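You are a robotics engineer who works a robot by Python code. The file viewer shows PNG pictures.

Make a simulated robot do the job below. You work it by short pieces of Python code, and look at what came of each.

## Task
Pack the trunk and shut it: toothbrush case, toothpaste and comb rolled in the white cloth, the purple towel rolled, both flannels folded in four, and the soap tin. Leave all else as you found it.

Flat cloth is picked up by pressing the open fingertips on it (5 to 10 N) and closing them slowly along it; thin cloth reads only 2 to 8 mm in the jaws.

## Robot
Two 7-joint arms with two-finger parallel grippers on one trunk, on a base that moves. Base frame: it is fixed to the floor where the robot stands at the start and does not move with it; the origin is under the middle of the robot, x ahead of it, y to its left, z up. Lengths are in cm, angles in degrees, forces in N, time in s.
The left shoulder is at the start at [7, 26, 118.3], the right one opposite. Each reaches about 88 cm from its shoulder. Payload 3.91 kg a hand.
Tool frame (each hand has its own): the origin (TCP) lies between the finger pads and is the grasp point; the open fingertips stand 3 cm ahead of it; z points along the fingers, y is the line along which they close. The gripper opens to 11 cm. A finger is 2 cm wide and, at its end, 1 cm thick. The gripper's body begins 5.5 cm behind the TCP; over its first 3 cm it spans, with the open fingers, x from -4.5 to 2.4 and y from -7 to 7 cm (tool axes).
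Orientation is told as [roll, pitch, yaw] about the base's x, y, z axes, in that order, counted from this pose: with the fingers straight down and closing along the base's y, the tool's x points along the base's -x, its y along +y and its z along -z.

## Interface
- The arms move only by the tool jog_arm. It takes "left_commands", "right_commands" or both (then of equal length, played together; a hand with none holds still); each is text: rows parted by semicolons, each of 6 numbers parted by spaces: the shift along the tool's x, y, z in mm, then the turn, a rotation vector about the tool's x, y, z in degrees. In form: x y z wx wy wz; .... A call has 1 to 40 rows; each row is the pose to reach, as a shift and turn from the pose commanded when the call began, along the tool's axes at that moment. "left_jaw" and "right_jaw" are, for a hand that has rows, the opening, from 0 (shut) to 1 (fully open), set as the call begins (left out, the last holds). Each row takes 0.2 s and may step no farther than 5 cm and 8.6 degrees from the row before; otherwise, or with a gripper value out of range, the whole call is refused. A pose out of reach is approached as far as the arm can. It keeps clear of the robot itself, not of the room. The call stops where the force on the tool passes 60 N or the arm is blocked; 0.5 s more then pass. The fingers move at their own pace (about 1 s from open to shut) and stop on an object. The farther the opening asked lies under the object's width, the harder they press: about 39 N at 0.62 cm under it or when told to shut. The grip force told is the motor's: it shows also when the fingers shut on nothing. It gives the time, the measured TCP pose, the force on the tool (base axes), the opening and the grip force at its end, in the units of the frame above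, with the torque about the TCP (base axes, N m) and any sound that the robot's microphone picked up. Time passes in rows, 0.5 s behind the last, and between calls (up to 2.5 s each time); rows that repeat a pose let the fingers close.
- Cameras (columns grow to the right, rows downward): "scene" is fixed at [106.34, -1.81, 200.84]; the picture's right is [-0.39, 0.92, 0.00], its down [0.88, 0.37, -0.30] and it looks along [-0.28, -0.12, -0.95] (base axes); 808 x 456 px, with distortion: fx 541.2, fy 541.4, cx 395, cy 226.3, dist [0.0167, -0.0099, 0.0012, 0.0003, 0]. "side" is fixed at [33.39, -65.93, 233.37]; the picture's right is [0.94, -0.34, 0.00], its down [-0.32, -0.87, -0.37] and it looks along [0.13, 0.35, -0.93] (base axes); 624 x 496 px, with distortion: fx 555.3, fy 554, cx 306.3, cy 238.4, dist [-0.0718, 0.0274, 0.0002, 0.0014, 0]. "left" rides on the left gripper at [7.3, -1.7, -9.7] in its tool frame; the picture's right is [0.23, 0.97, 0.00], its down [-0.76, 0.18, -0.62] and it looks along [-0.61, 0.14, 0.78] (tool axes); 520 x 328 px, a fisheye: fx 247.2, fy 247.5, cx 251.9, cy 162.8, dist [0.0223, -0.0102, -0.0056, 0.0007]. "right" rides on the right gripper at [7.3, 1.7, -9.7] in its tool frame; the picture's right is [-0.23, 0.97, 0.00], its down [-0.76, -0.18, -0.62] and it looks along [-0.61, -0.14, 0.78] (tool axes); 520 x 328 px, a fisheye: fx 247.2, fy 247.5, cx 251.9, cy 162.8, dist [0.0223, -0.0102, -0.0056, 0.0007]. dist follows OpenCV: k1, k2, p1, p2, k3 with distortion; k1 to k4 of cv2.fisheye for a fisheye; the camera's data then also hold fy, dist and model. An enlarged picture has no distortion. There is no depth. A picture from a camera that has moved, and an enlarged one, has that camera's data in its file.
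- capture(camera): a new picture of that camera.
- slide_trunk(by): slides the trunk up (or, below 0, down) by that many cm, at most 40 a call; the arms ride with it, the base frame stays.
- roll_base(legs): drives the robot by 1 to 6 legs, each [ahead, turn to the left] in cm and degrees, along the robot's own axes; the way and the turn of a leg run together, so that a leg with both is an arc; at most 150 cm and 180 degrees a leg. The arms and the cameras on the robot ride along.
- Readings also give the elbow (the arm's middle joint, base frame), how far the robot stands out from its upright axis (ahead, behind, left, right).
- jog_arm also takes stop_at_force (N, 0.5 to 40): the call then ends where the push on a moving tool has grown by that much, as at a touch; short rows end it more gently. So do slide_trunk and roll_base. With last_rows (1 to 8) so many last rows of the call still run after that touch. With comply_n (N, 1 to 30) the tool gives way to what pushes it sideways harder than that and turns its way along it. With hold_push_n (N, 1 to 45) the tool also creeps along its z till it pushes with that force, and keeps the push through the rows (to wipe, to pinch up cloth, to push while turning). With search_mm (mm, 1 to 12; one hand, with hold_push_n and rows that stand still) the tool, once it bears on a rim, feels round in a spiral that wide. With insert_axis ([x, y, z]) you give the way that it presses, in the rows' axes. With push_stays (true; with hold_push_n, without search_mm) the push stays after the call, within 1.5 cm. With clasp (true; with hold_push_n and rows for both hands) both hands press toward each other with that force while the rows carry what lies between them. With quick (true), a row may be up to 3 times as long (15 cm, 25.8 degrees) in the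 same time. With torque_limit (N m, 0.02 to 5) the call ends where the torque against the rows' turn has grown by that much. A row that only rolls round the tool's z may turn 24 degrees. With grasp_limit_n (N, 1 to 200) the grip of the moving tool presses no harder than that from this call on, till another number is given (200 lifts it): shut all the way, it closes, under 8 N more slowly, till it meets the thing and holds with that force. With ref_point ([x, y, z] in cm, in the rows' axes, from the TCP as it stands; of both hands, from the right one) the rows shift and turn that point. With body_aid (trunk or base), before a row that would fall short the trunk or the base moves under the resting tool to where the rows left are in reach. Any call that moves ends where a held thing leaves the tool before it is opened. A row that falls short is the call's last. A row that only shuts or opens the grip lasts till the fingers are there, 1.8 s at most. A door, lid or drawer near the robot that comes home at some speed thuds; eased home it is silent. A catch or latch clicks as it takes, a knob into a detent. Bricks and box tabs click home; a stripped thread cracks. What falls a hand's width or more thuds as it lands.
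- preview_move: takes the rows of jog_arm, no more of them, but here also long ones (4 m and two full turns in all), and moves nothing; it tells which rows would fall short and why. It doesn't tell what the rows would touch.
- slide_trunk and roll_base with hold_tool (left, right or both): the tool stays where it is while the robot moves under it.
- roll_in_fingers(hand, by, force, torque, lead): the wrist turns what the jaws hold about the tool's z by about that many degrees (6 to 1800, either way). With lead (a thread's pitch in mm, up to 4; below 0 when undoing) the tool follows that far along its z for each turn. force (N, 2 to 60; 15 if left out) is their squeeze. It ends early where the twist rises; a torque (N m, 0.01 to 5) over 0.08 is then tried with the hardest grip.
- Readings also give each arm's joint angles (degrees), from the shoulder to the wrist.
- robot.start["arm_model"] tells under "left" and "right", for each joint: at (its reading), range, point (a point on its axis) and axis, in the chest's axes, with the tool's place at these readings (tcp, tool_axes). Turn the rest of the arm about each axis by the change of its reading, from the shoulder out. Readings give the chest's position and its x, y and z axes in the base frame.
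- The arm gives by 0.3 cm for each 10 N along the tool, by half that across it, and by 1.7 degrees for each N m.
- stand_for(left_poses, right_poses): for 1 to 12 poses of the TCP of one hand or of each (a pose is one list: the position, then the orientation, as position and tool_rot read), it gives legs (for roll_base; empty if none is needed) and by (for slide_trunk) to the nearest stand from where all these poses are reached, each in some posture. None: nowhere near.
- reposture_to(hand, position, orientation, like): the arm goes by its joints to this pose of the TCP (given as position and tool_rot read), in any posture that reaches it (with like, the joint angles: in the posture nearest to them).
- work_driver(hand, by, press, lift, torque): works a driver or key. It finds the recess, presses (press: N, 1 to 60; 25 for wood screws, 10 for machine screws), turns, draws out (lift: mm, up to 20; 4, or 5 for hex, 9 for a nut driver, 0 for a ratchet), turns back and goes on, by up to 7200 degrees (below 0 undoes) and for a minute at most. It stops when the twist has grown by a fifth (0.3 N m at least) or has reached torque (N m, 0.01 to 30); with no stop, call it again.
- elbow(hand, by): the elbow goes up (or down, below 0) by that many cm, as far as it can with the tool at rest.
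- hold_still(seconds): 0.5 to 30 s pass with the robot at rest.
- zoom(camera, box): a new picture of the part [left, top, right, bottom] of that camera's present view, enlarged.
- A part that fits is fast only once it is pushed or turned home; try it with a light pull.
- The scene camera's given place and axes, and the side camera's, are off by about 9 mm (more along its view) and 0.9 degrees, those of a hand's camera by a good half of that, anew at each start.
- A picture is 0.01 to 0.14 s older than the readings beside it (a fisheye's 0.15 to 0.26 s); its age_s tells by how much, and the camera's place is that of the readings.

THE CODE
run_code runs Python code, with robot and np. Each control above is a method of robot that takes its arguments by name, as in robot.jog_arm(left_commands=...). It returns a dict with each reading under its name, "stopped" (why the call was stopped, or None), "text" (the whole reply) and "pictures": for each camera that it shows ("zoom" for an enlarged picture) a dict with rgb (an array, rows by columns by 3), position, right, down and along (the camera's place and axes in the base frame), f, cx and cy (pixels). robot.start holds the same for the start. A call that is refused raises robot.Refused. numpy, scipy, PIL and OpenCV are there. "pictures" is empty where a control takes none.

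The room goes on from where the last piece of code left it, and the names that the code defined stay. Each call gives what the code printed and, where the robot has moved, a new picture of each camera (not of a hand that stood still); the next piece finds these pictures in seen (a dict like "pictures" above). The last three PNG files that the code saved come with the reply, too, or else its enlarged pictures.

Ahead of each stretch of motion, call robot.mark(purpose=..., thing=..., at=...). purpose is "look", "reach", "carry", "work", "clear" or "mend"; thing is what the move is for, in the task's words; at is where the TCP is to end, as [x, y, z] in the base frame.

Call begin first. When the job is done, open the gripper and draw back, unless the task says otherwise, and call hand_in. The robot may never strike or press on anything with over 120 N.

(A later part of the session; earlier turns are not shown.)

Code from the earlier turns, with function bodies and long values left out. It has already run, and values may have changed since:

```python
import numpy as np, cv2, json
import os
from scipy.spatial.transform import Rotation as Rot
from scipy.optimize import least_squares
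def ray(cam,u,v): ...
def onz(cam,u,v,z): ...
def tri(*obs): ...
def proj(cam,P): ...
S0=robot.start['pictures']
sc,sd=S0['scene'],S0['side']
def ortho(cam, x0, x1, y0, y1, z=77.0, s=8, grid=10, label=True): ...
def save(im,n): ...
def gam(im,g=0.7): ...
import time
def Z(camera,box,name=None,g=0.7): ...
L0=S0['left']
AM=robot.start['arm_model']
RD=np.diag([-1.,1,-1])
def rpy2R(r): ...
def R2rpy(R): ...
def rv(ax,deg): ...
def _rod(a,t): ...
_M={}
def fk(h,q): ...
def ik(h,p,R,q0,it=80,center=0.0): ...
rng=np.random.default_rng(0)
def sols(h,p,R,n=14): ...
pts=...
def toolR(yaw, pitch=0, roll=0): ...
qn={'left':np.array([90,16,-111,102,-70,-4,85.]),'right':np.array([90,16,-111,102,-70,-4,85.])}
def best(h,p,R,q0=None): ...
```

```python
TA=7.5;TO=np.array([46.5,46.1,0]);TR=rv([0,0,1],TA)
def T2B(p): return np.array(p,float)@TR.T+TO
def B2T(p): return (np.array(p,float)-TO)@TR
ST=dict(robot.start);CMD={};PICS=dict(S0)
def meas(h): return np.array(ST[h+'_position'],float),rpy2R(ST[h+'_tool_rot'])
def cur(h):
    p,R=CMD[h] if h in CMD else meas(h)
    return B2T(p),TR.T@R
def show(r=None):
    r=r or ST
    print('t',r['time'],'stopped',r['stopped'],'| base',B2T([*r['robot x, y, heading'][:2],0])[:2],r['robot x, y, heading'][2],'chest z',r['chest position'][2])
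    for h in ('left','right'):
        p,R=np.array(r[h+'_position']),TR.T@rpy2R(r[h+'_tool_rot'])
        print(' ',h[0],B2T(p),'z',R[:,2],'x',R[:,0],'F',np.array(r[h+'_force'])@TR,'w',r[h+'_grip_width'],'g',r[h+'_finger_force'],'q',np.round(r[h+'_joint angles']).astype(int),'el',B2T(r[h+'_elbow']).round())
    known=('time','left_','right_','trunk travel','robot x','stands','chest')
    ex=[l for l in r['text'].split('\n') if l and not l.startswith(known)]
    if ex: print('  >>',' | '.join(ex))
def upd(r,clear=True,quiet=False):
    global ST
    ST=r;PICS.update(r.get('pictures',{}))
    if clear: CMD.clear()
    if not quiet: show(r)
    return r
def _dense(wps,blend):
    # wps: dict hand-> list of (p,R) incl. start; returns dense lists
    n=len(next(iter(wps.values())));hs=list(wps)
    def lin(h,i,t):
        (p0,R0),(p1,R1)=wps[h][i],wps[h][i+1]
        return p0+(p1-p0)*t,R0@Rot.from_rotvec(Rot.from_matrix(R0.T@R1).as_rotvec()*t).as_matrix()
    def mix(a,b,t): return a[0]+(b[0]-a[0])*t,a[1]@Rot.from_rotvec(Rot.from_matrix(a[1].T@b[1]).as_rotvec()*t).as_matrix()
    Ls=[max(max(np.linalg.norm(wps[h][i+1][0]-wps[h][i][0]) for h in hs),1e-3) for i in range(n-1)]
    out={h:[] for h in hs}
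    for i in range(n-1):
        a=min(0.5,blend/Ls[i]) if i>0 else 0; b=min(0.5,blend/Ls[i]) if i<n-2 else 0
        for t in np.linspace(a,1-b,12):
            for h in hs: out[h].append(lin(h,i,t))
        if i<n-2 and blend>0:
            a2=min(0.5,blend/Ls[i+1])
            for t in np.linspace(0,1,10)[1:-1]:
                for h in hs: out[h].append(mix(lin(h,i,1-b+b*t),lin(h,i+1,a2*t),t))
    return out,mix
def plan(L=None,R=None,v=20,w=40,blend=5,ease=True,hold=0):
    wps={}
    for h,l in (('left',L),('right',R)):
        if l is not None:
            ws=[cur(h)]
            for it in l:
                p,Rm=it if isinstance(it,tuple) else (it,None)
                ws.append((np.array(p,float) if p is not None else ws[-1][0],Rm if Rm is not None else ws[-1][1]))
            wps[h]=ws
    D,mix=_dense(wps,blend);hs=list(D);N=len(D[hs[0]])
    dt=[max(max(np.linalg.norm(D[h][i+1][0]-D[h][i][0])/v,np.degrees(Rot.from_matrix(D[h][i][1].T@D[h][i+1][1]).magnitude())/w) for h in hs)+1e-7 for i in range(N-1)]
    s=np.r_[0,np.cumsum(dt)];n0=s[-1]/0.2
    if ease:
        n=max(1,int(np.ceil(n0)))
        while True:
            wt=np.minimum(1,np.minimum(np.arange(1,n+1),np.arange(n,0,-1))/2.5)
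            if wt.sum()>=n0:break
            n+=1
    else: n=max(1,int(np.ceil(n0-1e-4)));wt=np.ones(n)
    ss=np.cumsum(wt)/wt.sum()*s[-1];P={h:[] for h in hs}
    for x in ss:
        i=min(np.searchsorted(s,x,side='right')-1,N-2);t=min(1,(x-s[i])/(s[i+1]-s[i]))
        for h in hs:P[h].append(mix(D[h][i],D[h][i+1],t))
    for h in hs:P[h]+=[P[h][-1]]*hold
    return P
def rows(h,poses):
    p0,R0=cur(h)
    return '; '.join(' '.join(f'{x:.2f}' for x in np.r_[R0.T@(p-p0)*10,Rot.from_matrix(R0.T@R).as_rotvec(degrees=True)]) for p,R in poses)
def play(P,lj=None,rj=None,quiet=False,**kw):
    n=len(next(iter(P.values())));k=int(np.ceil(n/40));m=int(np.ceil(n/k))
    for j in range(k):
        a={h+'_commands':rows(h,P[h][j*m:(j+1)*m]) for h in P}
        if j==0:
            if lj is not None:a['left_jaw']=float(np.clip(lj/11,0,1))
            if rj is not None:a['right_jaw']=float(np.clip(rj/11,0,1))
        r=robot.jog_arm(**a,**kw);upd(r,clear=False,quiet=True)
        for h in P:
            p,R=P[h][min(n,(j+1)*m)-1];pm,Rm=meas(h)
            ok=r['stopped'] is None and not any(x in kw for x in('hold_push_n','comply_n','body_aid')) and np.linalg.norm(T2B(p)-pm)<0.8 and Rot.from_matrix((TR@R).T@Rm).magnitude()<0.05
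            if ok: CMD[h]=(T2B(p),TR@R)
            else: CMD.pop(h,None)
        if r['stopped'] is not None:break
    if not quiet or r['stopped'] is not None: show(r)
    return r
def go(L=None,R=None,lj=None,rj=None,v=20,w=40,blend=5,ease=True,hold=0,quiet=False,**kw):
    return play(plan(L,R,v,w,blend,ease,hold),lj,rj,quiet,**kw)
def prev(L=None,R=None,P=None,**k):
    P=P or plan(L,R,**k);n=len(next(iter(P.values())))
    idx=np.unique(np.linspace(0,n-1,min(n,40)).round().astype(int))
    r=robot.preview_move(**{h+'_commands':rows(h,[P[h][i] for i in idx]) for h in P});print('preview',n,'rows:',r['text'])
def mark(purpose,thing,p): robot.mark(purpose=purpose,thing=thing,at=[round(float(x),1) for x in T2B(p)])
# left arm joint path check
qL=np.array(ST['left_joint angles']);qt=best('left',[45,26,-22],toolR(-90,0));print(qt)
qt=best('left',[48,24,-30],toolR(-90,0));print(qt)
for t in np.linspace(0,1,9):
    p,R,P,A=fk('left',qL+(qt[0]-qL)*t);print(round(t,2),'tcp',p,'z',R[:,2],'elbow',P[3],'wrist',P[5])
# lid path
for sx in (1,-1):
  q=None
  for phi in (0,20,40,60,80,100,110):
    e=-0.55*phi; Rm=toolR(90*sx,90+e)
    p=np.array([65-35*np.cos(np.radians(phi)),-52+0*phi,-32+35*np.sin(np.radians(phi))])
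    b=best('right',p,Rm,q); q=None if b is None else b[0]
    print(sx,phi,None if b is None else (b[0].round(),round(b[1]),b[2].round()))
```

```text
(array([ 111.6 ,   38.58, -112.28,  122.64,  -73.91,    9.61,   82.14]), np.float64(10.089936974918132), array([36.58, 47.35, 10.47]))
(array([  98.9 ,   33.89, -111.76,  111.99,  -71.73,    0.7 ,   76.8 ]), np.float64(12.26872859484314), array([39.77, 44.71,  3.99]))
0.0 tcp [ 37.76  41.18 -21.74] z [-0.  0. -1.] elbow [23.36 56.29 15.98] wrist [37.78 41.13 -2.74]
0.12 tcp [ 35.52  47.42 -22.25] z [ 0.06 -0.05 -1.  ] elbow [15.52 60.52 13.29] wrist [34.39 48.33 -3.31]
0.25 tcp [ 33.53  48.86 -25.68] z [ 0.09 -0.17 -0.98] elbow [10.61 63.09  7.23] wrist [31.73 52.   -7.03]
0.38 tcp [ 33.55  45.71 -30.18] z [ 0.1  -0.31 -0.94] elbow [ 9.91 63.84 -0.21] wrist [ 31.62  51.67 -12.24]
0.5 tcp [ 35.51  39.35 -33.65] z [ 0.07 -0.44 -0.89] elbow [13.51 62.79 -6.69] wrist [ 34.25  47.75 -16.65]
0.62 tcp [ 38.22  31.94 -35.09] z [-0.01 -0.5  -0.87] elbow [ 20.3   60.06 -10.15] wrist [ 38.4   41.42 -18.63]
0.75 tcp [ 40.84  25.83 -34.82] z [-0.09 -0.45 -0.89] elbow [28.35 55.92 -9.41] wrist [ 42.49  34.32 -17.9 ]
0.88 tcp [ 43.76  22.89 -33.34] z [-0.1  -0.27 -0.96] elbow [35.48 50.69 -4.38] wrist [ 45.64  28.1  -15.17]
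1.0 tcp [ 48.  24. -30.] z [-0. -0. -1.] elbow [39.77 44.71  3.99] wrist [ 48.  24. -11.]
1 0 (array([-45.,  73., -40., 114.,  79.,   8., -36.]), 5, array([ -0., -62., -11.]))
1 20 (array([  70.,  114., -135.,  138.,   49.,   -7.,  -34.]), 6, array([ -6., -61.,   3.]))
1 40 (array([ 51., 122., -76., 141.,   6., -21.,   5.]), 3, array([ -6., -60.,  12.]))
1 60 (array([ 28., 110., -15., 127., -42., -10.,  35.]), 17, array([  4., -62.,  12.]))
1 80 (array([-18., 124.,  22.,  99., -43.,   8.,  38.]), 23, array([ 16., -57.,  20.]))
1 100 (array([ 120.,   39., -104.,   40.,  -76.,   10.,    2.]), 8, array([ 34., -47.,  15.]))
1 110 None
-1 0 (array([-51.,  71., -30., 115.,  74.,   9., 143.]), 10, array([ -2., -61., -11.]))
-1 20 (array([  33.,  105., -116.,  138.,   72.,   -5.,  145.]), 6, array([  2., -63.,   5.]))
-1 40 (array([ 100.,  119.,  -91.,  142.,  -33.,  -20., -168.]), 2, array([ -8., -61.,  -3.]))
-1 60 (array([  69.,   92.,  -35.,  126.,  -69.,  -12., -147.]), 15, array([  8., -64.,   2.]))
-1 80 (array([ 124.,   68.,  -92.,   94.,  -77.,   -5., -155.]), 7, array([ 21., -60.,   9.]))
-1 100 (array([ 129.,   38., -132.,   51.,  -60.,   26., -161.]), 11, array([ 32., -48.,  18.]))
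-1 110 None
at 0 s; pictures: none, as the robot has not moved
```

```python
def simlegs(legs,x=-0.26,y=0.07,h=0.):
    tr=[]
    for a,t in legs:
        for k in range(20):
            hm=np.radians(h+t/40);x+=a/20*np.cos(hm);y+=a/20*np.sin(hm);h+=t/20;tr.append((x,y,h))
    return np.array(tr)
goal=T2B([-30,-66,0]);print(goal)
def res(z):
    tr=simlegs([[-14,-10],[z[0],z[1]],[z[2],7.5+10-z[1]]]);return [tr[-1,0]-goal[0],tr[-1,1]-goal[1],0.01*(z[0]-12)]
z=least_squares(res,[12,-50,35]).x;legs=[[-14,-10],[z[0],z[1]],[z[2],17.5-z[1]]];print(legs)
tr=simlegs(legs)
for nm,pt in (('elbow',[23.7,56.2]),('hand',[38,48.5]),('fore',[31,49])):
    d=[]
    for x,y,h in tr:
        e=np.array([x,y])+rv([0,0,1],h)[:2,:2]@pt;d.append(np.linalg.norm(e-[43,54]))
    print(nm,min(d))
for sx in (1,-1):
 for pit in (45,55):
  q=None;print(sx,pit)
  for phi in (0,20,40,60,80,100,110):
    Rm=toolR(90*sx,pit)
    p=np.array([65-35*np.cos(np.radians(phi)),-52+0*phi,-32+35*np.sin(np.radians(phi))])
    b=best('right',p,Rm,q); q=None if b is None else b[0]
    print('  ',phi,None if b is None else (b[0].round(),round(b[1]),b[2].round()))
```

```text
[ 25.37 -23.25   0.  ]
[[-14, -10], [np.float64(12.0), np.float64(-56.81049179802423)], [np.float64(37.721598094821346), np.float64(74.31049179802423)]]
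elbow 15.449513593712272
hand 7.990864322680099
fore 13.569212904002116
1 45
   0 (array([ 24., 106., -95., 134.,  29., -24., -15.]), 10, array([  4., -63.,   7.]))
   20 (array([ 33., 122., -75., 142.,  -0., -20.,   8.]), 2, array([ -2., -60.,  15.]))
   40 (array([ 43., 118., -41., 137., -41.,  -7.,  34.]), 7, array([ -2., -60.,  13.]))
   60 (array([ 12., 116.,  -1., 121., -48.,   2.,  39.]), 23, array([  7., -60.,  17.]))
   80 (array([-18., 125.,  22.,  98., -44.,   9.,  38.]), 22, array([ 17., -56.,  21.]))
   100 (array([-41., 138.,  30.,  70., -36.,  20.,  36.]), 9, array([ 28., -50.,  20.]))
   110 (array([111.,  37., -90.,  32., -66.,   2.,  -5.]), 18, array([ 37., -47.,  12.]))
1 55
   0 (array([  35.,  101., -115.,  132.,   48.,  -19.,  -26.]), 12, array([  3., -64.,   3.]))
   20 (array([ 64., 122., -99., 142.,  -2., -20.,  -4.]), 2, array([ -9., -60.,   7.]))
   40 (array([ 57., 118., -58., 140., -31., -15.,  25.]), 4, array([ -5., -61.,  10.]))
   60 (array([ 25., 111., -12., 126., -44.,  -8.,  36.]), 18, array([  4., -62.,  13.]))
   80 (array([-15., 119.,  21., 105., -38.,  -2.,  36.]), 28, array([ 15., -59.,  18.]))
   100 (array([-39., 132.,  31.,  79., -28.,   7.,  36.]), 15, array([ 26., -53.,  19.]))
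   110 (array([-50., 138.,  33.,  63., -23.,  13.,  37.]), 9, array([ 31., -50.,  17.]))
-1 45
   0 (array([ -0., 106., -79., 134.,  39., -24., 165.]), 7, array([  8., -63.,   8.]))
   20 (array([  83.,  119.,  -90.,  142.,  -40.,  -18., -165.]), 2, array([ -8., -61.,   2.]))
   40 (array([  49.,  115.,  -42.,  137.,  -46.,   -7., -146.]), 7, array([ -2., -61.,  11.]))
   60 (array([  12.,  119.,   -4.,  121.,  -44.,    2., -140.]), 23, array([  6., -59.,  18.]))
   80 (array([ -15.,  131.,   11.,   99.,  -33.,   12., -138.]), 16, array([ 16., -54.,  24.]))
   100 (array([ 126.,   49., -114.,   64.,  -60.,    7., -162.]), 10, array([ 30., -53.,  15.]))
   110 (array([ 122.,   38., -127.,   46.,  -47.,   21., -160.]), 12, array([ 35., -47.,  15.]))
-1 55
   0 (array([ -2., 100., -86., 132.,  58., -19., 154.]), 12, array([  7., -64.,   4.]))
   20 (array([ 17., 121., -85., 142.,  37., -19., 169.]), 2, array([  2., -60.,  16.]))
   40 None
   60 (array([ 100.,   90.,  -63.,  125.,  -75.,  -10., -147.]), 9, array([  9., -64.,   2.]))
   80 (array([ 113.,   73.,  -79.,  101.,  -72.,  -12., -155.]), 12, array([ 19., -61.,   6.]))
   100 (array([ 118.,   57.,  -99.,   74.,  -55.,   -5., -164.]), 8, array([ 27., -56.,  10.]))
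   110 (array([ 118.,   48., -113.,   59.,  -44.,    4., -163.]), 9, array([ 32., -52.,  12.]))
at 0 s; pictures: none, as the robot has not moved
```

```python
def toChest(p,R,base):
    bu,bv,hd,cz=base;Q=rv([0,0,1],hd)
    return Q.T@(np.array(p,float)-[bu,bv,cz]),Q.T@R
def track(h,poses,base,q0=None):
    rg=_M[h][5];p,R=toChest(*poses[0],base);b=best(h,p,R,q0)
    if b is None:return None
    q=b[0];Q=[q];m=b[1];step=0
    for p,R in poses[1:]:
        p,R=toChest(p,R,base);q2,e,P=ik(h,p,R,q,it=20,center=0.15)
        if e>0.3:return None
        step=max(step,np.abs(q2-q).max());q=q2;Q.append(q);m=min(m,np.min(np.minimum(q-rg[:,0],rg[:,1]-q)))
    return m,step,np.array(Q)
t0=time.time();out=[]
for bu in (-38,-30):
 for hd in (0,-15,-30):
  for cz in (108,120,130,140):
   for p0,p1 in ((35,55),(50,60)):
    for lean in (0,-25):
     for sx in (1,):
      poses=[]
      for phi in np.arange(0,106,15):
        Rm=rv([0,0,1],4.4)@toolR(90*sx,p0+(p1-p0)*phi/105);Rm=rv(Rm[:,1]*np.sign(Rm[2,1]),lean)@Rm
        poses.append((np.array([0,-118.6,96])+rv([0,0,1],4.4)@[35-35*np.cos(np.radians(phi)),0,35*np.sin(np.radians(phi))],Rm))
      r=track('right',poses,(bu,-66,hd,cz))
      if r: out.append((round(r[0]),round(r[1]),bu,hd,cz,p0,p1,lean,sx,r[2][0].round(),r[2][-1].round(),r[2][:,1].max().round()))
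out.sort(key=lambda o:-o[0]+o[1]*0.3)
for o in out[:20]:print(*o)
print(time.time()-t0)
```

```text
17 27 -30 -15 140 35 55 0 1 [ 25.  76. -66. 113. -17. -25. -11.] [ 89.  29. -71.  51. -48. -10.  -8.] 83.0
16 27 -30 -15 140 50 60 0 1 [ 14.  77. -69. 111.  12. -17. -25.] [ 83.  31. -62.  56. -44. -15. -13.] 88.0
18 38 -38 0 140 50 60 0 1 [  7.  84. -73. 109.  28. -18. -16.] [ 79.  42. -49.  48. -47. -17. -23.] 103.0
15 30 -38 0 140 35 55 0 1 [ 17.  86. -70. 111.  -2. -22.  -4.] [ 86.  41. -61.  42. -50. -12. -18.] 100.0
16 48 -30 -30 140 50 60 -25 1 [ 27.  52. -74. 110.  22. -49. -49.] [ 87.  -3. -71.  29. -28. -31. -20.] 56.0
10 28 -30 -15 130 50 60 0 1 [ 24.  88. -69. 125.   4. -22. -16.] [ 97.  29. -72.  50. -50.  -8.  -6.] 96.0
10 32 -30 0 140 35 55 0 1 [  6.  92. -77. 118.  18. -22. -11.] [-54. 133.  28.  80. -12.   0.  36.] 133.0
8 29 -30 -15 130 35 55 0 1 [ 40.  85. -67. 125. -33. -24.   3.] [102.  26. -81.  43. -53.  -1.  -3.] 88.0
14 53 -38 -15 140 50 60 -25 1 [ 23.  60. -73. 109.  28. -52. -41.] [ 87.   7. -64.  20. -25. -30. -28.] 66.0
10 41 -30 0 140 50 60 0 1 [ -5.  86. -79. 113.  46. -15. -22.] [-54. 132.  26.  82.  -5.  -5.  35.] 132.0
6 29 -30 0 130 35 55 0 1 [ 32. 106. -89. 130.   3. -22.  -5.] [-45. 135.  32.  76. -22.   9.  36.] 135.0
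11 46 -30 -30 140 35 55 -25 1 [ 37.  51. -71. 111. -19. -62. -23.] [ 88.  -8. -59.  17. -28. -33. -35.] 51.0
4 23 -30 0 120 35 55 0 1 [ 31. 120. -73. 138. -10. -15.   8.] [-40. 140.  34.  66. -30.  20.  35.] 140.0
5 31 -30 0 130 50 60 0 1 [ 17. 101. -97. 128.  41. -16. -21.] [-45. 133.  30.  79. -17.   3.  36.] 133.0
6 35 -30 -15 120 50 60 0 1 [ 45.  97. -71. 134. -16. -21.  -0.] [112.  21. -84.  32. -54.   6.  -4.] 99.0
11 53 -30 -30 130 50 60 -25 1 [ 35.  59. -69. 124.  -1. -61. -32.] [ 97.  -8. -58.  16. -32. -32. -31.] 59.0
3 29 -30 0 120 50 60 0 1 [  63.  121. -104.  138.   -1.  -14.  -10.] [-39. 137.  34.  71. -26.  14.  36.] 137.0
0 24 -30 0 108 50 60 0 1 [ 54. 133. -73. 142. -16.  -3.  11.] [-37. 147.  34.  49. -32.  33.  34.] 147.0
3 34 -30 -15 120 35 55 0 1 [ 61.  89. -66. 133. -54. -17.  19.] [ 117.   15. -111.   24.  -49.   27.    9.] 89.0
4 38 -38 0 130 50 60 0 1 [ 18.  97. -78. 123.  22. -21. -11.] [-59. 143.  35.  54. -13.  15.  38.] 143.0
3.602588653564453
at 0 s; pictures: none, as the robot has not moved
```

```python
def res(z):
    tr=simlegs([[-14,-10],[z[0],z[1]],[z[2],-7.5+10-z[1]]]);return [tr[-1,0]-goal[0],tr[-1,1]-goal[1],0.01*(z[0]-12)]
z=least_squares(res,[12,-50,35]).x;legs=[[-14,-10],[round(float(z[0]),1),round(float(z[1]),1)],[round(float(z[2]),1),round(float(2.5-z[1]),1)]];print(legs)
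tr=simlegs(legs)
for nm,pt in (('elbow',[23.7,56.2]),('hand',[38,48.5]),('fore',[31,49])):
    print(nm,min(np.linalg.norm(np.array([x,y])+rv([0,0,1],h)[:2,:2]@pt-[43,54]) for x,y,h in tr))
mark('reach','trunk lid handle',[0,-118.6,96])
upd(robot.slide_trunk(by=20))
upd(robot.roll_base(legs=legs));
```

```text
[[-14, -10], [12.0, -45.5], [35.9, 48.0]]
elbow 15.130154498648082
hand 7.990864322680099
fore 13.569212904002116
t 3.0 stopped None | base [-52.37 -39.53] -0.0 chest z 138.24
  l [ -9.17  -3.68 116.46] z [ 0.  0. -1.] x [-0.99  0.13  0.  ] F [-0.24 -0.27 -0.3 ] w 11.0 g 0.1 q [-39 125  27 131 -60   9 153] el [-22.  13. 154.]
  r [ -6.39 -41.03 118.17] z [ 0.  0. -1.] x [-0.99  0.13  0.  ] F [ 0.17 -0.22  0.1 ] w 11.0 g 0.1 q [ 127  -14 -129   99  -37   29 -156] el [-17. -59. 159.]
t 9.1 stopped None | base [-30.13 -66.49] -7.4 chest z 138.24
  l [ 17.38 -36.2  116.46] z [-0.  0. -1.] x [-0.97  0.26  0.  ] F [-0.17  0.22 -0.2 ] w 11.0 g 0.1 q [-39 125  27 131 -60   9 153] el [  7. -18. 154.]
  r [ 15.18 -73.63 118.2 ] z [ 0.  0. -1.] x [-0.97  0.26  0.  ] F [ 0.19 -0.13  0.  ] w 11.0 g 0.1 q [ 127  -14 -129   99  -37   29 -156] el [  2. -90. 159.]
at 9 s; pictures: scene, right, left, side
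```

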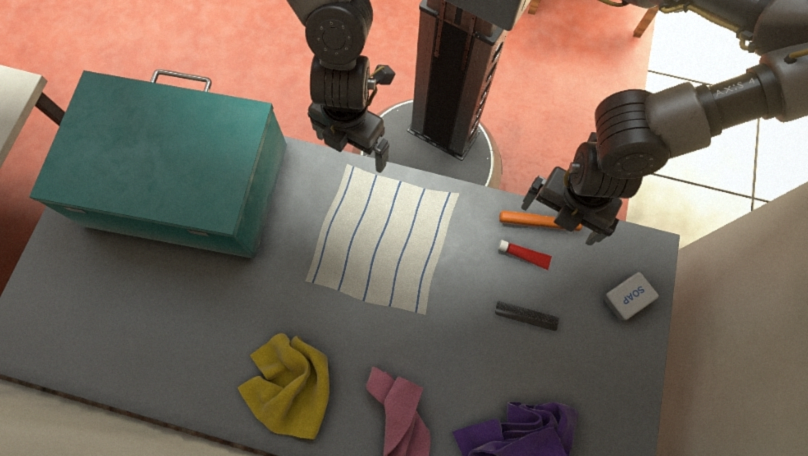

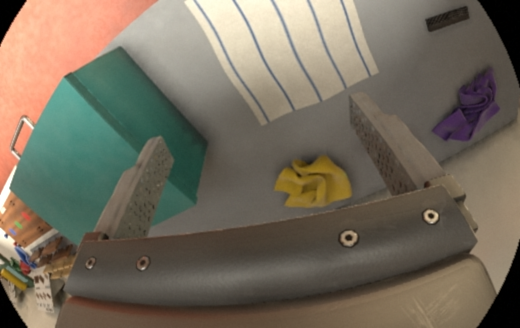

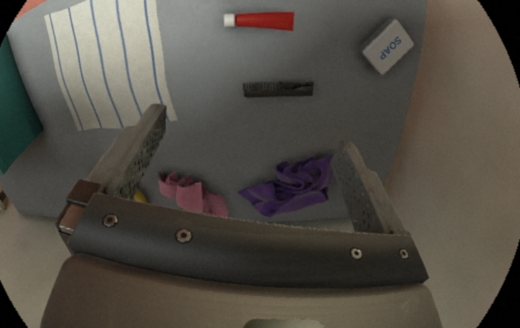

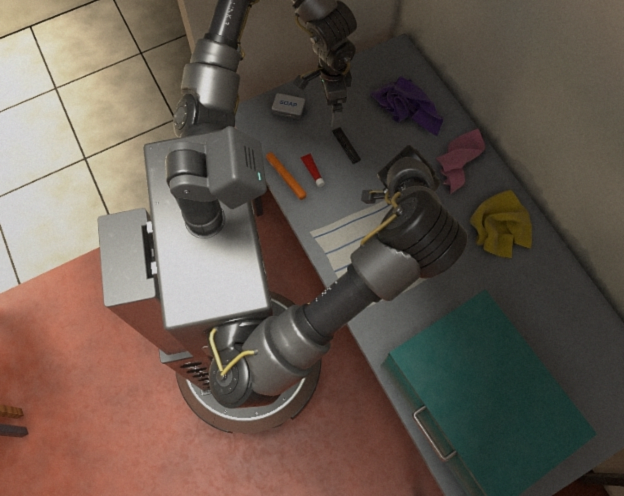

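```python
z1=Z('scene',[130,55,250,122],'a.png',1);z2=Z('side',[395,395,480,470],'b.png',0.8);z3=Z('scene',[150,190,290,270],'c.png',0.6)
```

```text
at 9 s; pictures: a.png, b.png, c.png
```

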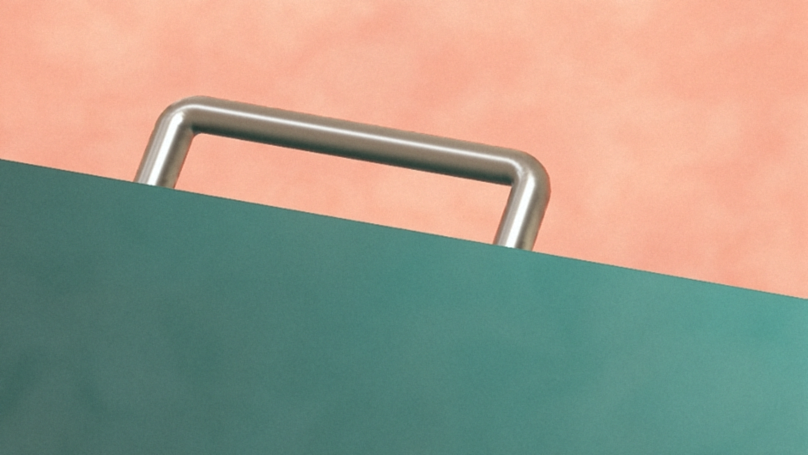

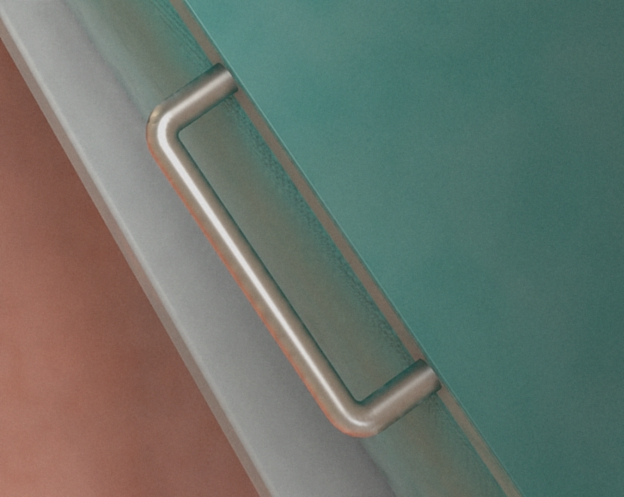

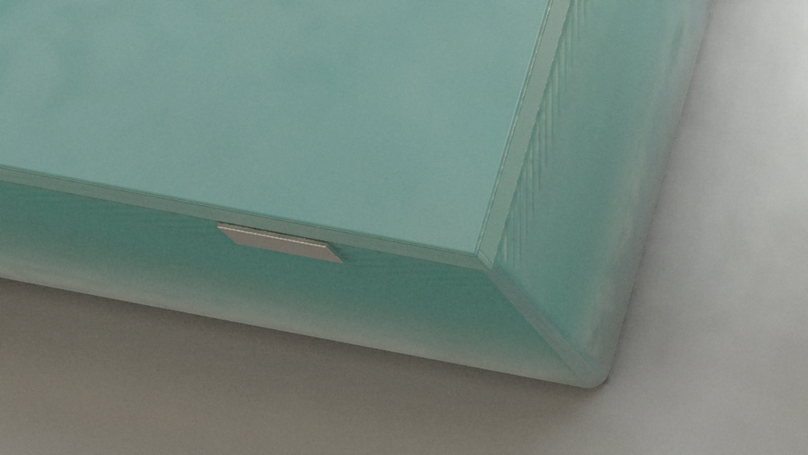

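```python
def triT(*o):
    p,e=tri(*o);return B2T(p),e
def onT(cam,u,v,z=77): return B2T(onz(cam,u,v,z))
hR=triT((z1,183,113),(z2,358,420));hL=triT((z1,530,166),(z2,163,122));print(hR,hL)
print('lid corners',[B2T(p) for p in ([60.57,-50.03,96.54],[90.43,-43.65,96.4],[99.11,-85.2,97.13])],onT(sc,84,71,96.9))
print('lid FL top',onT(z3,477,252,96.5))
o,d=ray(z3,487,267);print([B2T(o+d*(z-o[2])/d[2]) for z in (96,95,94,93)])
print('bottom',onT(z3,597,388,77))
HB=(hR[0]+hL[0])/2;print(HB)
Rl=rv([0,0,1],4.4)@toolR(90,40)
pre=HB-Rl[:,2]*9
print(pre)
prev(R=[([0,-104,112],rv([0,0,1],4.4)@toolR(60,25)),(pre,Rl)],blend=15)
```

```text
(array([   0.49, -124.52,   96.18]), [0.18, 0.18]) (array([  -0.39, -112.52,   96.64]), [0.18, 0.18])
lid corners [array([  1.4 , -97.14,  96.54]), array([ 31.84, -94.72,  96.4 ]), array([  35.02, -137.04,   97.13])] [   4.9  -139.42   96.9 ]
lid FL top [ 31.6  -94.88  96.5 ]
[array([ 31.93, -94.54,  96.  ]), array([ 31.73, -94.91,  95.  ]), array([ 31.53, -95.28,  94.  ]), array([ 31.33, -95.66,  93.  ])]
bottom [ 31.82 -95.44  77.  ]
[   0.05 -118.52   96.41]
[  -5.72 -118.96  103.31]
preview 17 rows: right hand would fall short: row 5, 6, 7, 8, 9, 10, 11, 12, 13, 14, 15, 16, 17 (row 5: joint 3, 7 at its end (1 is at the shoulder); short by 3.3 cm and 8.0 degrees; another posture of the arm reaches the last pose; with body_aid the robot looks for a place from which the rows are in reach)
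at 9 s; pictures: scene, side
```

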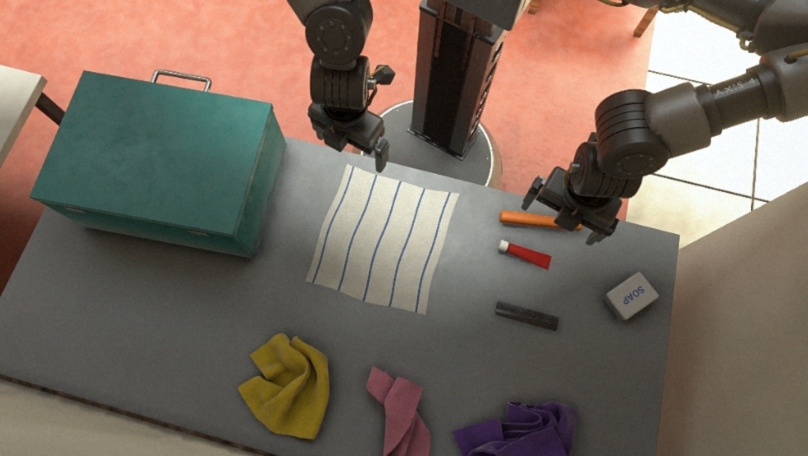

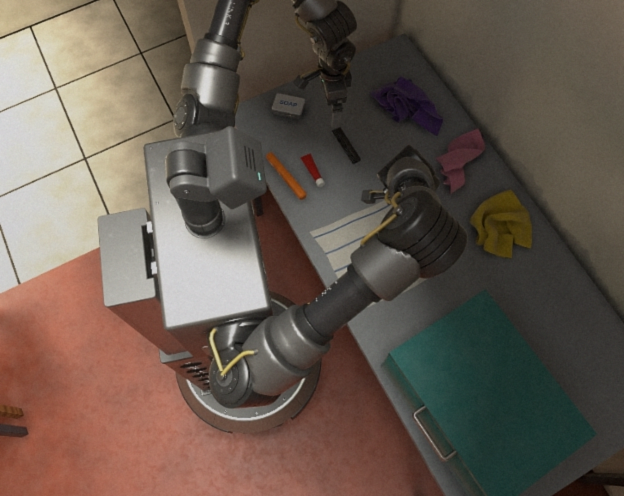

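```python
def basenow():
    c=B2T(ST['chest position']);return (c[0],c[1],ST['robot x, y, heading'][2]-TA,c[2])
def fromChest(p,base=None):
    bu,bv,hd,cz=base or basenow();return np.array(p)@rv([0,0,1],hd).T+[bu,bv,cz]
def jpath(h,qt,n=9):
    q0=np.array(ST[h+'_joint angles'])
    for t in np.linspace(0,1,n):
        p,R,P,A=fk(h,q0+(qt-q0)*t);print(round(t,2),'tcp',fromChest(p).round(1),'z',rv([0,0,1],basenow()[2])@R[:,2],'elbow',fromChest(P[3]).round(),'wrist',fromChest(P[5]).round())
def repost(h,p,R,like=None):
    a=dict(hand=h,position=[float(x) for x in T2B(p)],orientation=[float(x) for x in R2rpy(TR@R)])
    if like is not None:a['like']=[float(x) for x in like]
    return upd(robot.reposture_to(**a))
b=best('right',*toChest(pre,Rl,basenow()),np.array([25,76,-66,113,-17,-25,-11.]));print(b)
jpath('right',b[0]);qpre=b[0]
```

```text
(array([ 10.18,  94.96, -59.51, 128.92,  -1.75, -22.28, -11.43]), np.float64(15.076373418006256), array([  8.41, -63.97,   0.88]))
0.0 tcp [ 15.2 -73.4 118.2] z [ 0.  0. -1.] elbow [  2. -90. 159.] wrist [ 15. -73. 137.]
0.12 tcp [ 12.8 -70.6 115.4] z [-0.12  0.37 -0.92] elbow [  5. -99. 151.] wrist [ 15. -78. 133.]
0.25 tcp [ 12.2 -70.4 114.3] z [-0.11  0.67 -0.74] elbow [   5. -108.  142.] wrist [ 14. -83. 128.]
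0.38 tcp [ 12.8 -73.8 112.9] z [ 0.04  0.84 -0.55] elbow [   0. -116.  134.] wrist [ 12. -90. 123.]
0.5 tcp [ 13.2 -80.7 110. ] z [ 0.27  0.86 -0.44] elbow [  -8. -122.  127.] wrist [  8. -97. 118.]
0.62 tcp [ 11.4 -90.1 106.1] z [ 0.5   0.75 -0.44] elbow [ -18. -126.  124.] wrist [   2. -104.  114.]
0.75 tcp [   6.8 -100.6  102.7] z [ 0.64  0.54 -0.54] elbow [ -28. -129.  125.] wrist [  -5. -111.  113.]
0.88 tcp [   0.4 -110.7  101.5] z [ 0.69  0.29 -0.67] elbow [ -35. -130.  131.] wrist [ -13. -116.  114.]
1.0 tcp [  -5.7 -119.   103.3] z [ 0.64  0.05 -0.77] elbow [ -38. -130.  139.] wrist [ -18. -120.  118.]
at 9 s; pictures: none, as the robot has not moved
```

```python
QB=rv([0,0,1],4.4)   # box axes in table frame
HINGE=HB+QB@[33.6,0,-1.3]
def lidpt(phi): return HINGE+QB@rv([0,1,0],phi)@QB.T@(HB-HINGE)
def lidpose(phi,p0,p1,lean=0,back=1.2):
    Rm=QB@toolR(90,p0+(p1-p0)*min(1,phi/80));Rm=rv(Rm[:,1]*np.sign(Rm[0,1]),lean)@Rm
    return (lidpt(phi)-Rm[:,2]*back,Rm)
print(HINGE,lidpt(90))
for p0,p1,lean in ((10,50,0),(20,55,0),(15,55,15),(15,55,-15)):
    g=lidpose(0,p0,p1,lean)
    print(p0,p1,lean,g[1][:,2])
    w1=[([10,-92,114],QB@toolR(70,0)),(g[0]-g[1][:,2]*9,g[1]),g]
    prev(R=w1,blend=10)
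    prev(R=w1+[lidpose(ph,p0,p1,lean) for ph in range(10,111,10)],blend=3,v=30,w=60)
    r=track('right',[lidpose(ph,p0,p1,lean) for ph in range(0,111,10)],basenow())
    if r: print(r[0],r[1],'\n',r[2][::2].round())
```

```text
[  33.55 -115.94   95.11] [  34.85 -115.84  128.71]
10 50 0 [ 0.17  0.01 -0.98]
preview 21 rows: right hand would fall short: row 4, 5, 6, 7, 8, 9, 10, 11, 12, 13, 14, 15, 16, 17, 18, 19, 20, 21 (row 4: the arm would meet the robot's body; short by 1.0 cm and 4.0 degrees; another posture of the arm reaches the last pose; with body_aid the robot looks for a place from which the rows are in reach)
preview 26 rows: right hand would fall short: row 3, 4, 5, 6, 7, 8, 9, 10, 11, 12, 13, 14, 15, 16, 17, 18, 19, 20, 21, 22, 23, 24, 25, 26 (row 3: the arm would meet the robot's body; short by 1.0 cm and 4.0 degrees; another posture of the arm reaches the last pose; with body_aid the robot looks for a place from which the rows are in reach)
11.404806740934134 25.182015568556572 
 [[ 61.  69. -83. 112. -64. -20.  17.]
 [ 73.  75. -78. 123. -70. -15.  25.]
 [ 88.  72. -78. 122. -73. -10.  29.]
 [ 97.  64. -81. 111. -68. -10.  26.]
 [ 94.  53. -78.  94. -57. -14.  17.]
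 [ 93.  35. -77.  62. -54. -10.   2.]]
20 55 0 [ 0.34  0.03 -0.94]
preview 22 rows: right hand would fall short: row 4, 5, 6, 7, 8, 9, 10, 11, 12, 13, 14, 15, 16, 17, 18, 19, 20, 21, 22 (row 4: joint 3, 7 at its end (1 is at the shoulder); short by 0.7 cm and 3.0 degrees; another posture of the arm reaches the last pose; with body_aid the robot looks for a place from which the rows are in reach)
preview 26 rows: right hand would fall short: row 3, 4, 5, 6, 7, 8, 9, 10, 11, 12, 13, 14, 15, 16, 17, 18, 19, 20, 21, 22, 23, 24, 25, 26 (row 3: joint 3, 7 at its end (1 is at the shoulder); short by 1.0 cm and 4.0 degrees; another posture of the arm reaches the last pose; with body_aid the robot looks for a place from which the rows are in reach)
16.80366897271756 21.473080520247372 
 [[ 46.  74. -72. 116. -51. -25.   9.]
 [ 54.  80. -63. 126. -59. -20.  18.]
 [ 72.  76. -63. 125. -67. -15.  24.]
 [ 86.  67. -70. 115. -64. -15.  23.]
 [ 87.  55. -71.  97. -54. -18.  14.]
 [ 88.  37. -71.  67. -50. -14.  -0.]]
15 55 15 [ 0.23  0.28 -0.93]
preview 22 rows: right hand would fall short: row 4, 5, 6, 7, 8, 9, 10, 11, 12, 13, 14, 15, 16, 17, 18, 19, 20, 21, 22 (row 4: joint 3, 7 at its end (1 is at the shoulder); short by 0.7 cm and 3.0 degrees; another posture of the arm reaches the last pose; with body_aid the robot looks for a place from which the rows are in reach)
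preview 26 rows: right hand would fall short: row 3, 4, 5, 6, 7, 8, 9, 10, 11, 12, 13, 14, 15, 16, 17, 18, 19, 20, 21, 22, 23, 24, 25, 26 (row 3: joint 3, 7 at its end (1 is at the shoulder); short by 1.0 cm and 5.0 degrees; another posture of the arm reaches the last pose; with body_aid the robot looks for a place from which the rows are in reach)
21.599506007327868 28.629891621845424 
 [[ 52.  73. -75. 104. -55.  -2.   3.]
 [ 57.  80. -65. 115. -58.   2.   9.]
 [ 70.  78. -62. 114. -62.   5.  13.]
 [ 82.  68. -66. 105. -60.   4.  12.]
 [ 85.  56. -69.  88. -51.   3.   4.]
 [ 90.  36. -74.  54. -50.  10.  -8.]]
15 55 -15 [ 0.27 -0.24 -0.93]
preview 21 rows: right hand would fall short: row 4, 5, 6, 7, 8, 9, 10, 11, 12, 13, 14, 15, 16, 17, 18, 19, 20, 21 (row 4: joint 3, 7 at its end (1 is at the shoulder); short by 0.9 cm and 4.0 degrees; another posture of the arm reaches the last pose; with body_aid the robot looks for a place from which the rows are in reach)
preview 26 rows: right hand would fall short: row 3, 4, 5, 6, 7, 8, 9, 10, 11, 12, 13, 14, 15, 16, 17, 18, 19, 20, 21, 22, 23, 24, 25, 26 (row 3: the arm would meet the robot's body; short by 0.9 cm and 4.0 degrees; another posture of the arm reaches the last pose; with body_aid the robot looks for a place from which the rows are in reach)
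5.9106030568812855 18.611303641299166 
 [[ 62.  66. -88. 120. -68. -42.  30.]
 [ 79.  70. -89. 132. -76. -37.  42.]
 [ 97.  68. -92. 132. -78. -30.  46.]
 [102.  60. -91. 120. -72. -30.  42.]
 [ 95.  51. -82. 103. -59. -36.  28.]
 [ 89.  35. -75.  73. -51. -33.   8.]]
at 9 s; pictures: scene, side
```

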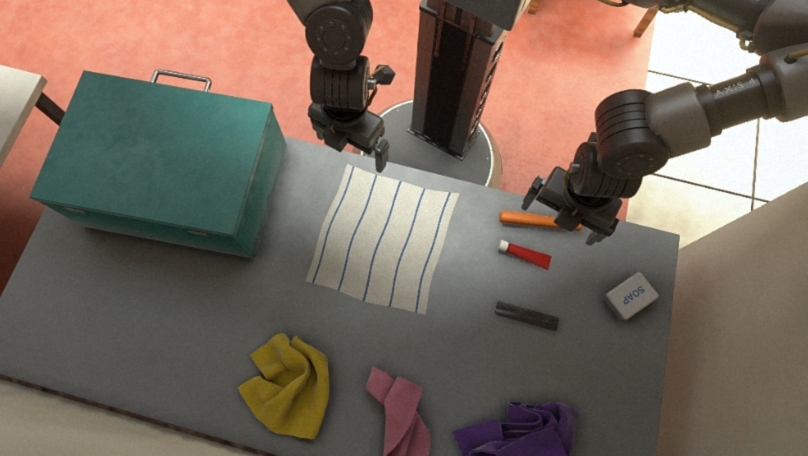

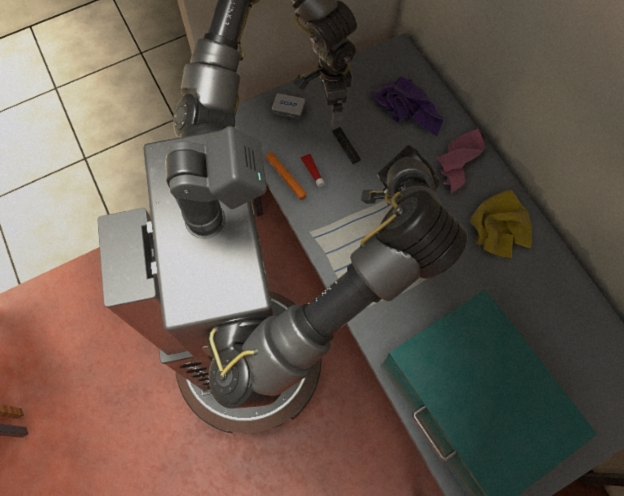

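```python
g=lidpose(0,20,55,8);pre=g[0]-g[1][:,2]*11;print(g,pre)
b=best('right',*toChest(pre,g[1],basenow()),np.array([46,74,-72,116,-51,-25,9.]));print(b)
jpath('right',b[0]);qpre=b[0]
```

```text
(array([  -0.34, -118.72,   97.53]), array([[ 0.12, -0.94,  0.33],
       [-0.98, -0.07,  0.16],
       [-0.13, -0.34, -0.93]])) [  -3.94 -120.53  107.76]
(array([ 45.03,  86.67, -55.65, 122.08, -60.92,  -4.34,  11.18]), np.float64(21.919980414966673), array([ 11.56, -63.67,  -2.13]))
0.0 tcp [ 15.2 -73.4 118.2] z [ 0.  0. -1.] elbow [  2. -90. 159.] wrist [ 15. -73. 137.]
0.12 tcp [ 14.  -73.3 117.3] z [-0.07  0.24 -0.97] elbow [  4. -98. 154.] wrist [ 15. -78. 136.]
0.25 tcp [ 13.9 -75.1 116.9] z [-0.09  0.44 -0.89] elbow [   4. -107.  148.] wrist [ 16. -84. 134.]
0.38 tcp [ 14.2 -79.2 115.9] z [-0.03  0.59 -0.81] elbow [   1. -114.  142.] wrist [ 15. -90. 131.]
0.5 tcp [ 14.  -85.5 114. ] z [ 0.07  0.66 -0.75] elbow [  -4. -121.  136.] wrist [ 13. -98. 128.]
0.62 tcp [ 12.5 -93.4 111.4] z [ 0.19  0.64 -0.74] elbow [ -11. -125.  132.] wrist [   9. -106.  125.]
0.75 tcp [   8.8 -102.4  108.8] z [ 0.3   0.55 -0.78] elbow [ -20. -129.  130.] wrist [   3. -113.  124.]
0.88 tcp [   3.2 -111.7  107.2] z [ 0.35  0.38 -0.86] elbow [ -28. -130.  132.] wrist [  -3. -119.  123.]
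1.0 tcp [  -3.9 -120.5  107.8] z [ 0.33  0.16 -0.93] elbow [ -35. -131.  136.] wrist [ -10. -124.  125.]
at 9 s; pictures: none, as the robot has not moved
```

```python
mark('reach','trunk lid handle',g[0])
repost('right',pre,g[1],qpre)
prev(R=[g]+[lidpose(ph,20,55,8) for ph in range(10,111,10)],blend=1,v=15,w=40)
def annot(cam,ptsT,name,s=2,g=0.8):
    im=cv2.resize(gam(cam['rgb'],g),None,fx=s,fy=s,interpolation=cv2.INTER_CUBIC)
    for uv in proj(cam,T2B(np.atleast_2d(ptsT))):
        cv2.circle(im,(int((uv[0]+.5)*s),int((uv[1]+.5)*s)),3,(0,255,0),1)
    save(im,name)
annot(PICS['right'],[hR[0],hL[0],HB,[1.4,-97.14,96.54],[4.9,-139.42,96.9],[31.6,-94.88,96.5]],'a.png')
```

```text
t 13.3 stopped None | base [-30.13 -66.49] -7.4 chest z 138.22
  l [ 17.28 -36.28 116.53] z [ 0.  0. -1.] x [-0.97  0.26  0.  ] F [0.26 0.47 0.  ] w 11.0 g 0.0 q [-39 125  27 131 -60   9 153] el [  7. -18. 154.]
  r [  -3.91 -120.57  107.81] z [ 0.33  0.16 -0.93] x [ 0.12 -0.98 -0.13] F [ 0.58 -0.18  0.  ] w 11.0 g 0.0 q [ 46  86 -55 122 -62  -4  11] el [ -35. -131.  136.]
preview 27 rows: every row is in reach
at 13 s; pictures: scene, right, side, a.png
```

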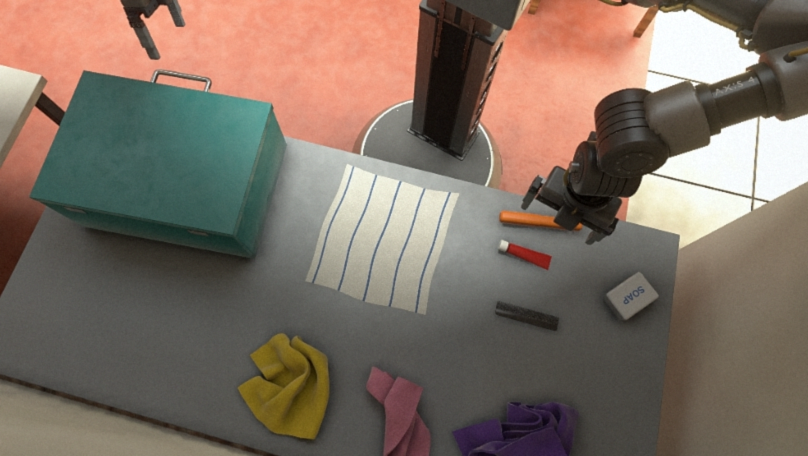

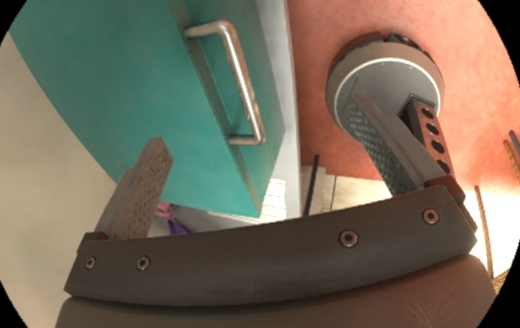

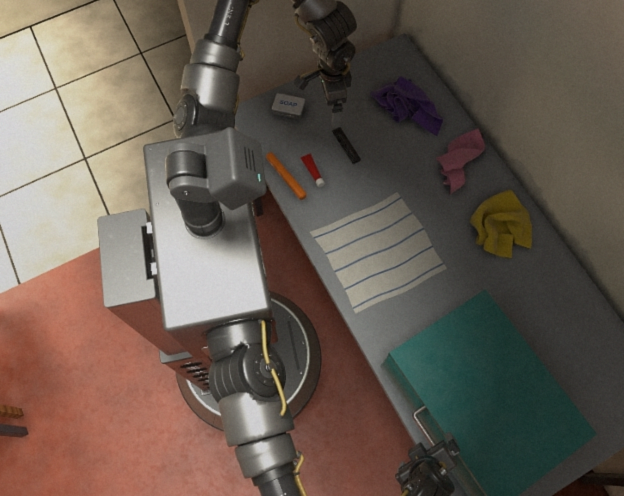

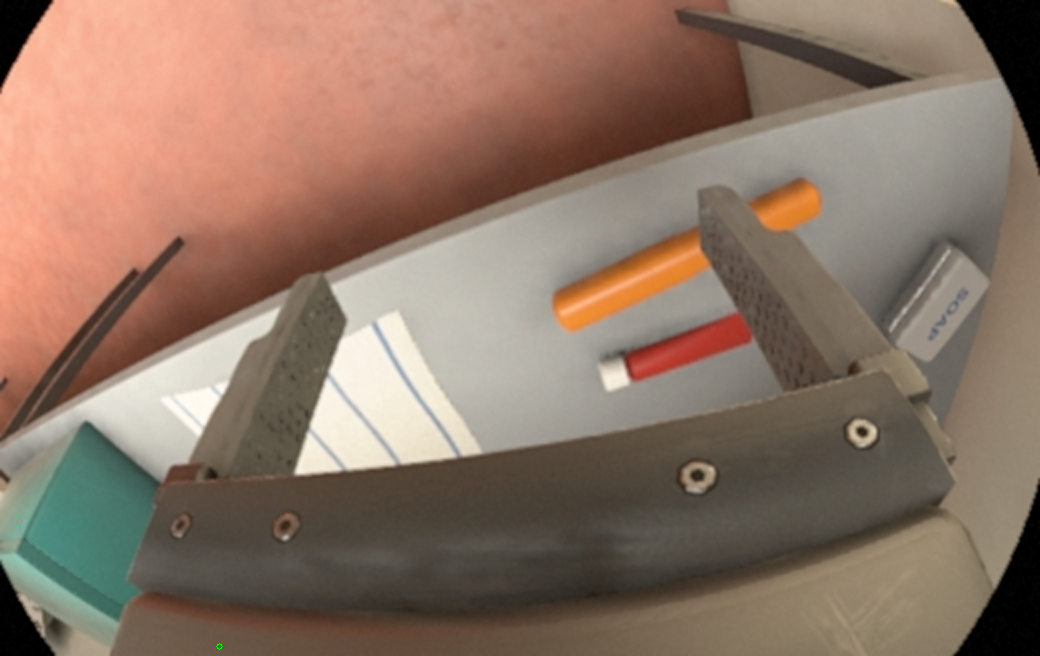

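```python
rc=seen['right']
annot(rc,[hR[0],hL[0],HB,[1.4,-97.14,96.54],[4.9,-139.42,96.9],[31.6,-94.88,96.5],[0,-80,77],[0,-100,77],[0,-120,77]],'a.png',s=2)
print(triT((z1,183,113),(z2,358,420),(rc,226,27)),triT((z1,530,166),(z2,163,122),(rc,260,139)))
print(onT(rc,226,27,96.2),onT(rc,260,139,96.2))
```

```text
(array([   0.78, -124.08,   97.22]), [0.34, 0.61, 0.46]) (array([  -0.24, -112.2 ,   97.58]), [0.34, 0.5, 0.32])
[   1.75 -123.5    96.2 ] [   0.54 -110.4    96.2 ]
at 13 s; pictures: a.png
```

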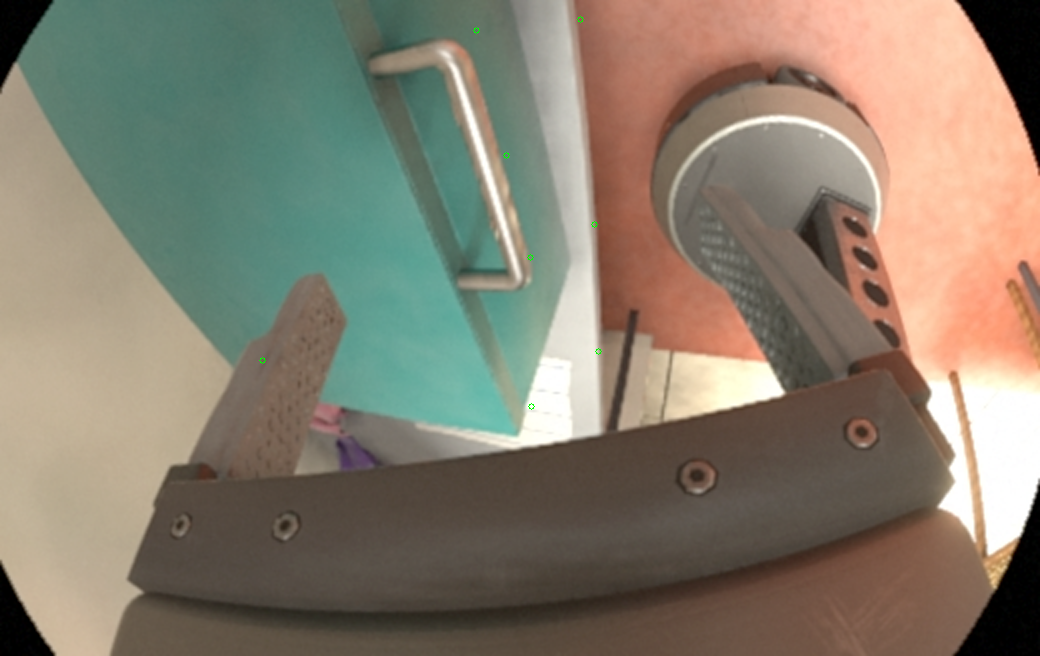

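```python
print(sorted(os.listdir('.')))
lc=robot.capture(camera='left')['pictures']['left']
def toolpts(h,P):
    p,R=meas(h);return np.array(P)@R.T+p
tips=np.array([[1,-5.5,3],[-1,-5.5,3],[1,5.5,3],[-1,5.5,3],[1,-6.5,3],[1,6.5,3]])
print(proj(rc,toolpts('right',tips)),proj(lc,toolpts('left',tips)))
annot(rc,B2T(toolpts('right',tips)),'a.png',s=3)
annot(lc,B2T(toolpts('left',tips)),'b.png',s=3,g=0.6)
```

```text
['.link', '.mark', '.new', '.shown', 'a.png', 'b.png', 'c.png', 'now.json', 'pics', 'printed.txt', 'start_left.png', 'start_right.png', 'start_scene.png', 'start_side.png']
[[164.08 132.32]
 [176.25 157.  ]
 [342.28  95.39]
 [343.42 124.74]
 [150.84 135.77]
 [358.22  92.94]] [[162.9   97.41]
 [161.76 126.7 ]
 [341.18 134.17]
 [328.95 158.72]
 [146.88  94.94]
 [354.37 137.56]]
at 13 s; pictures: a.png, b.png
```

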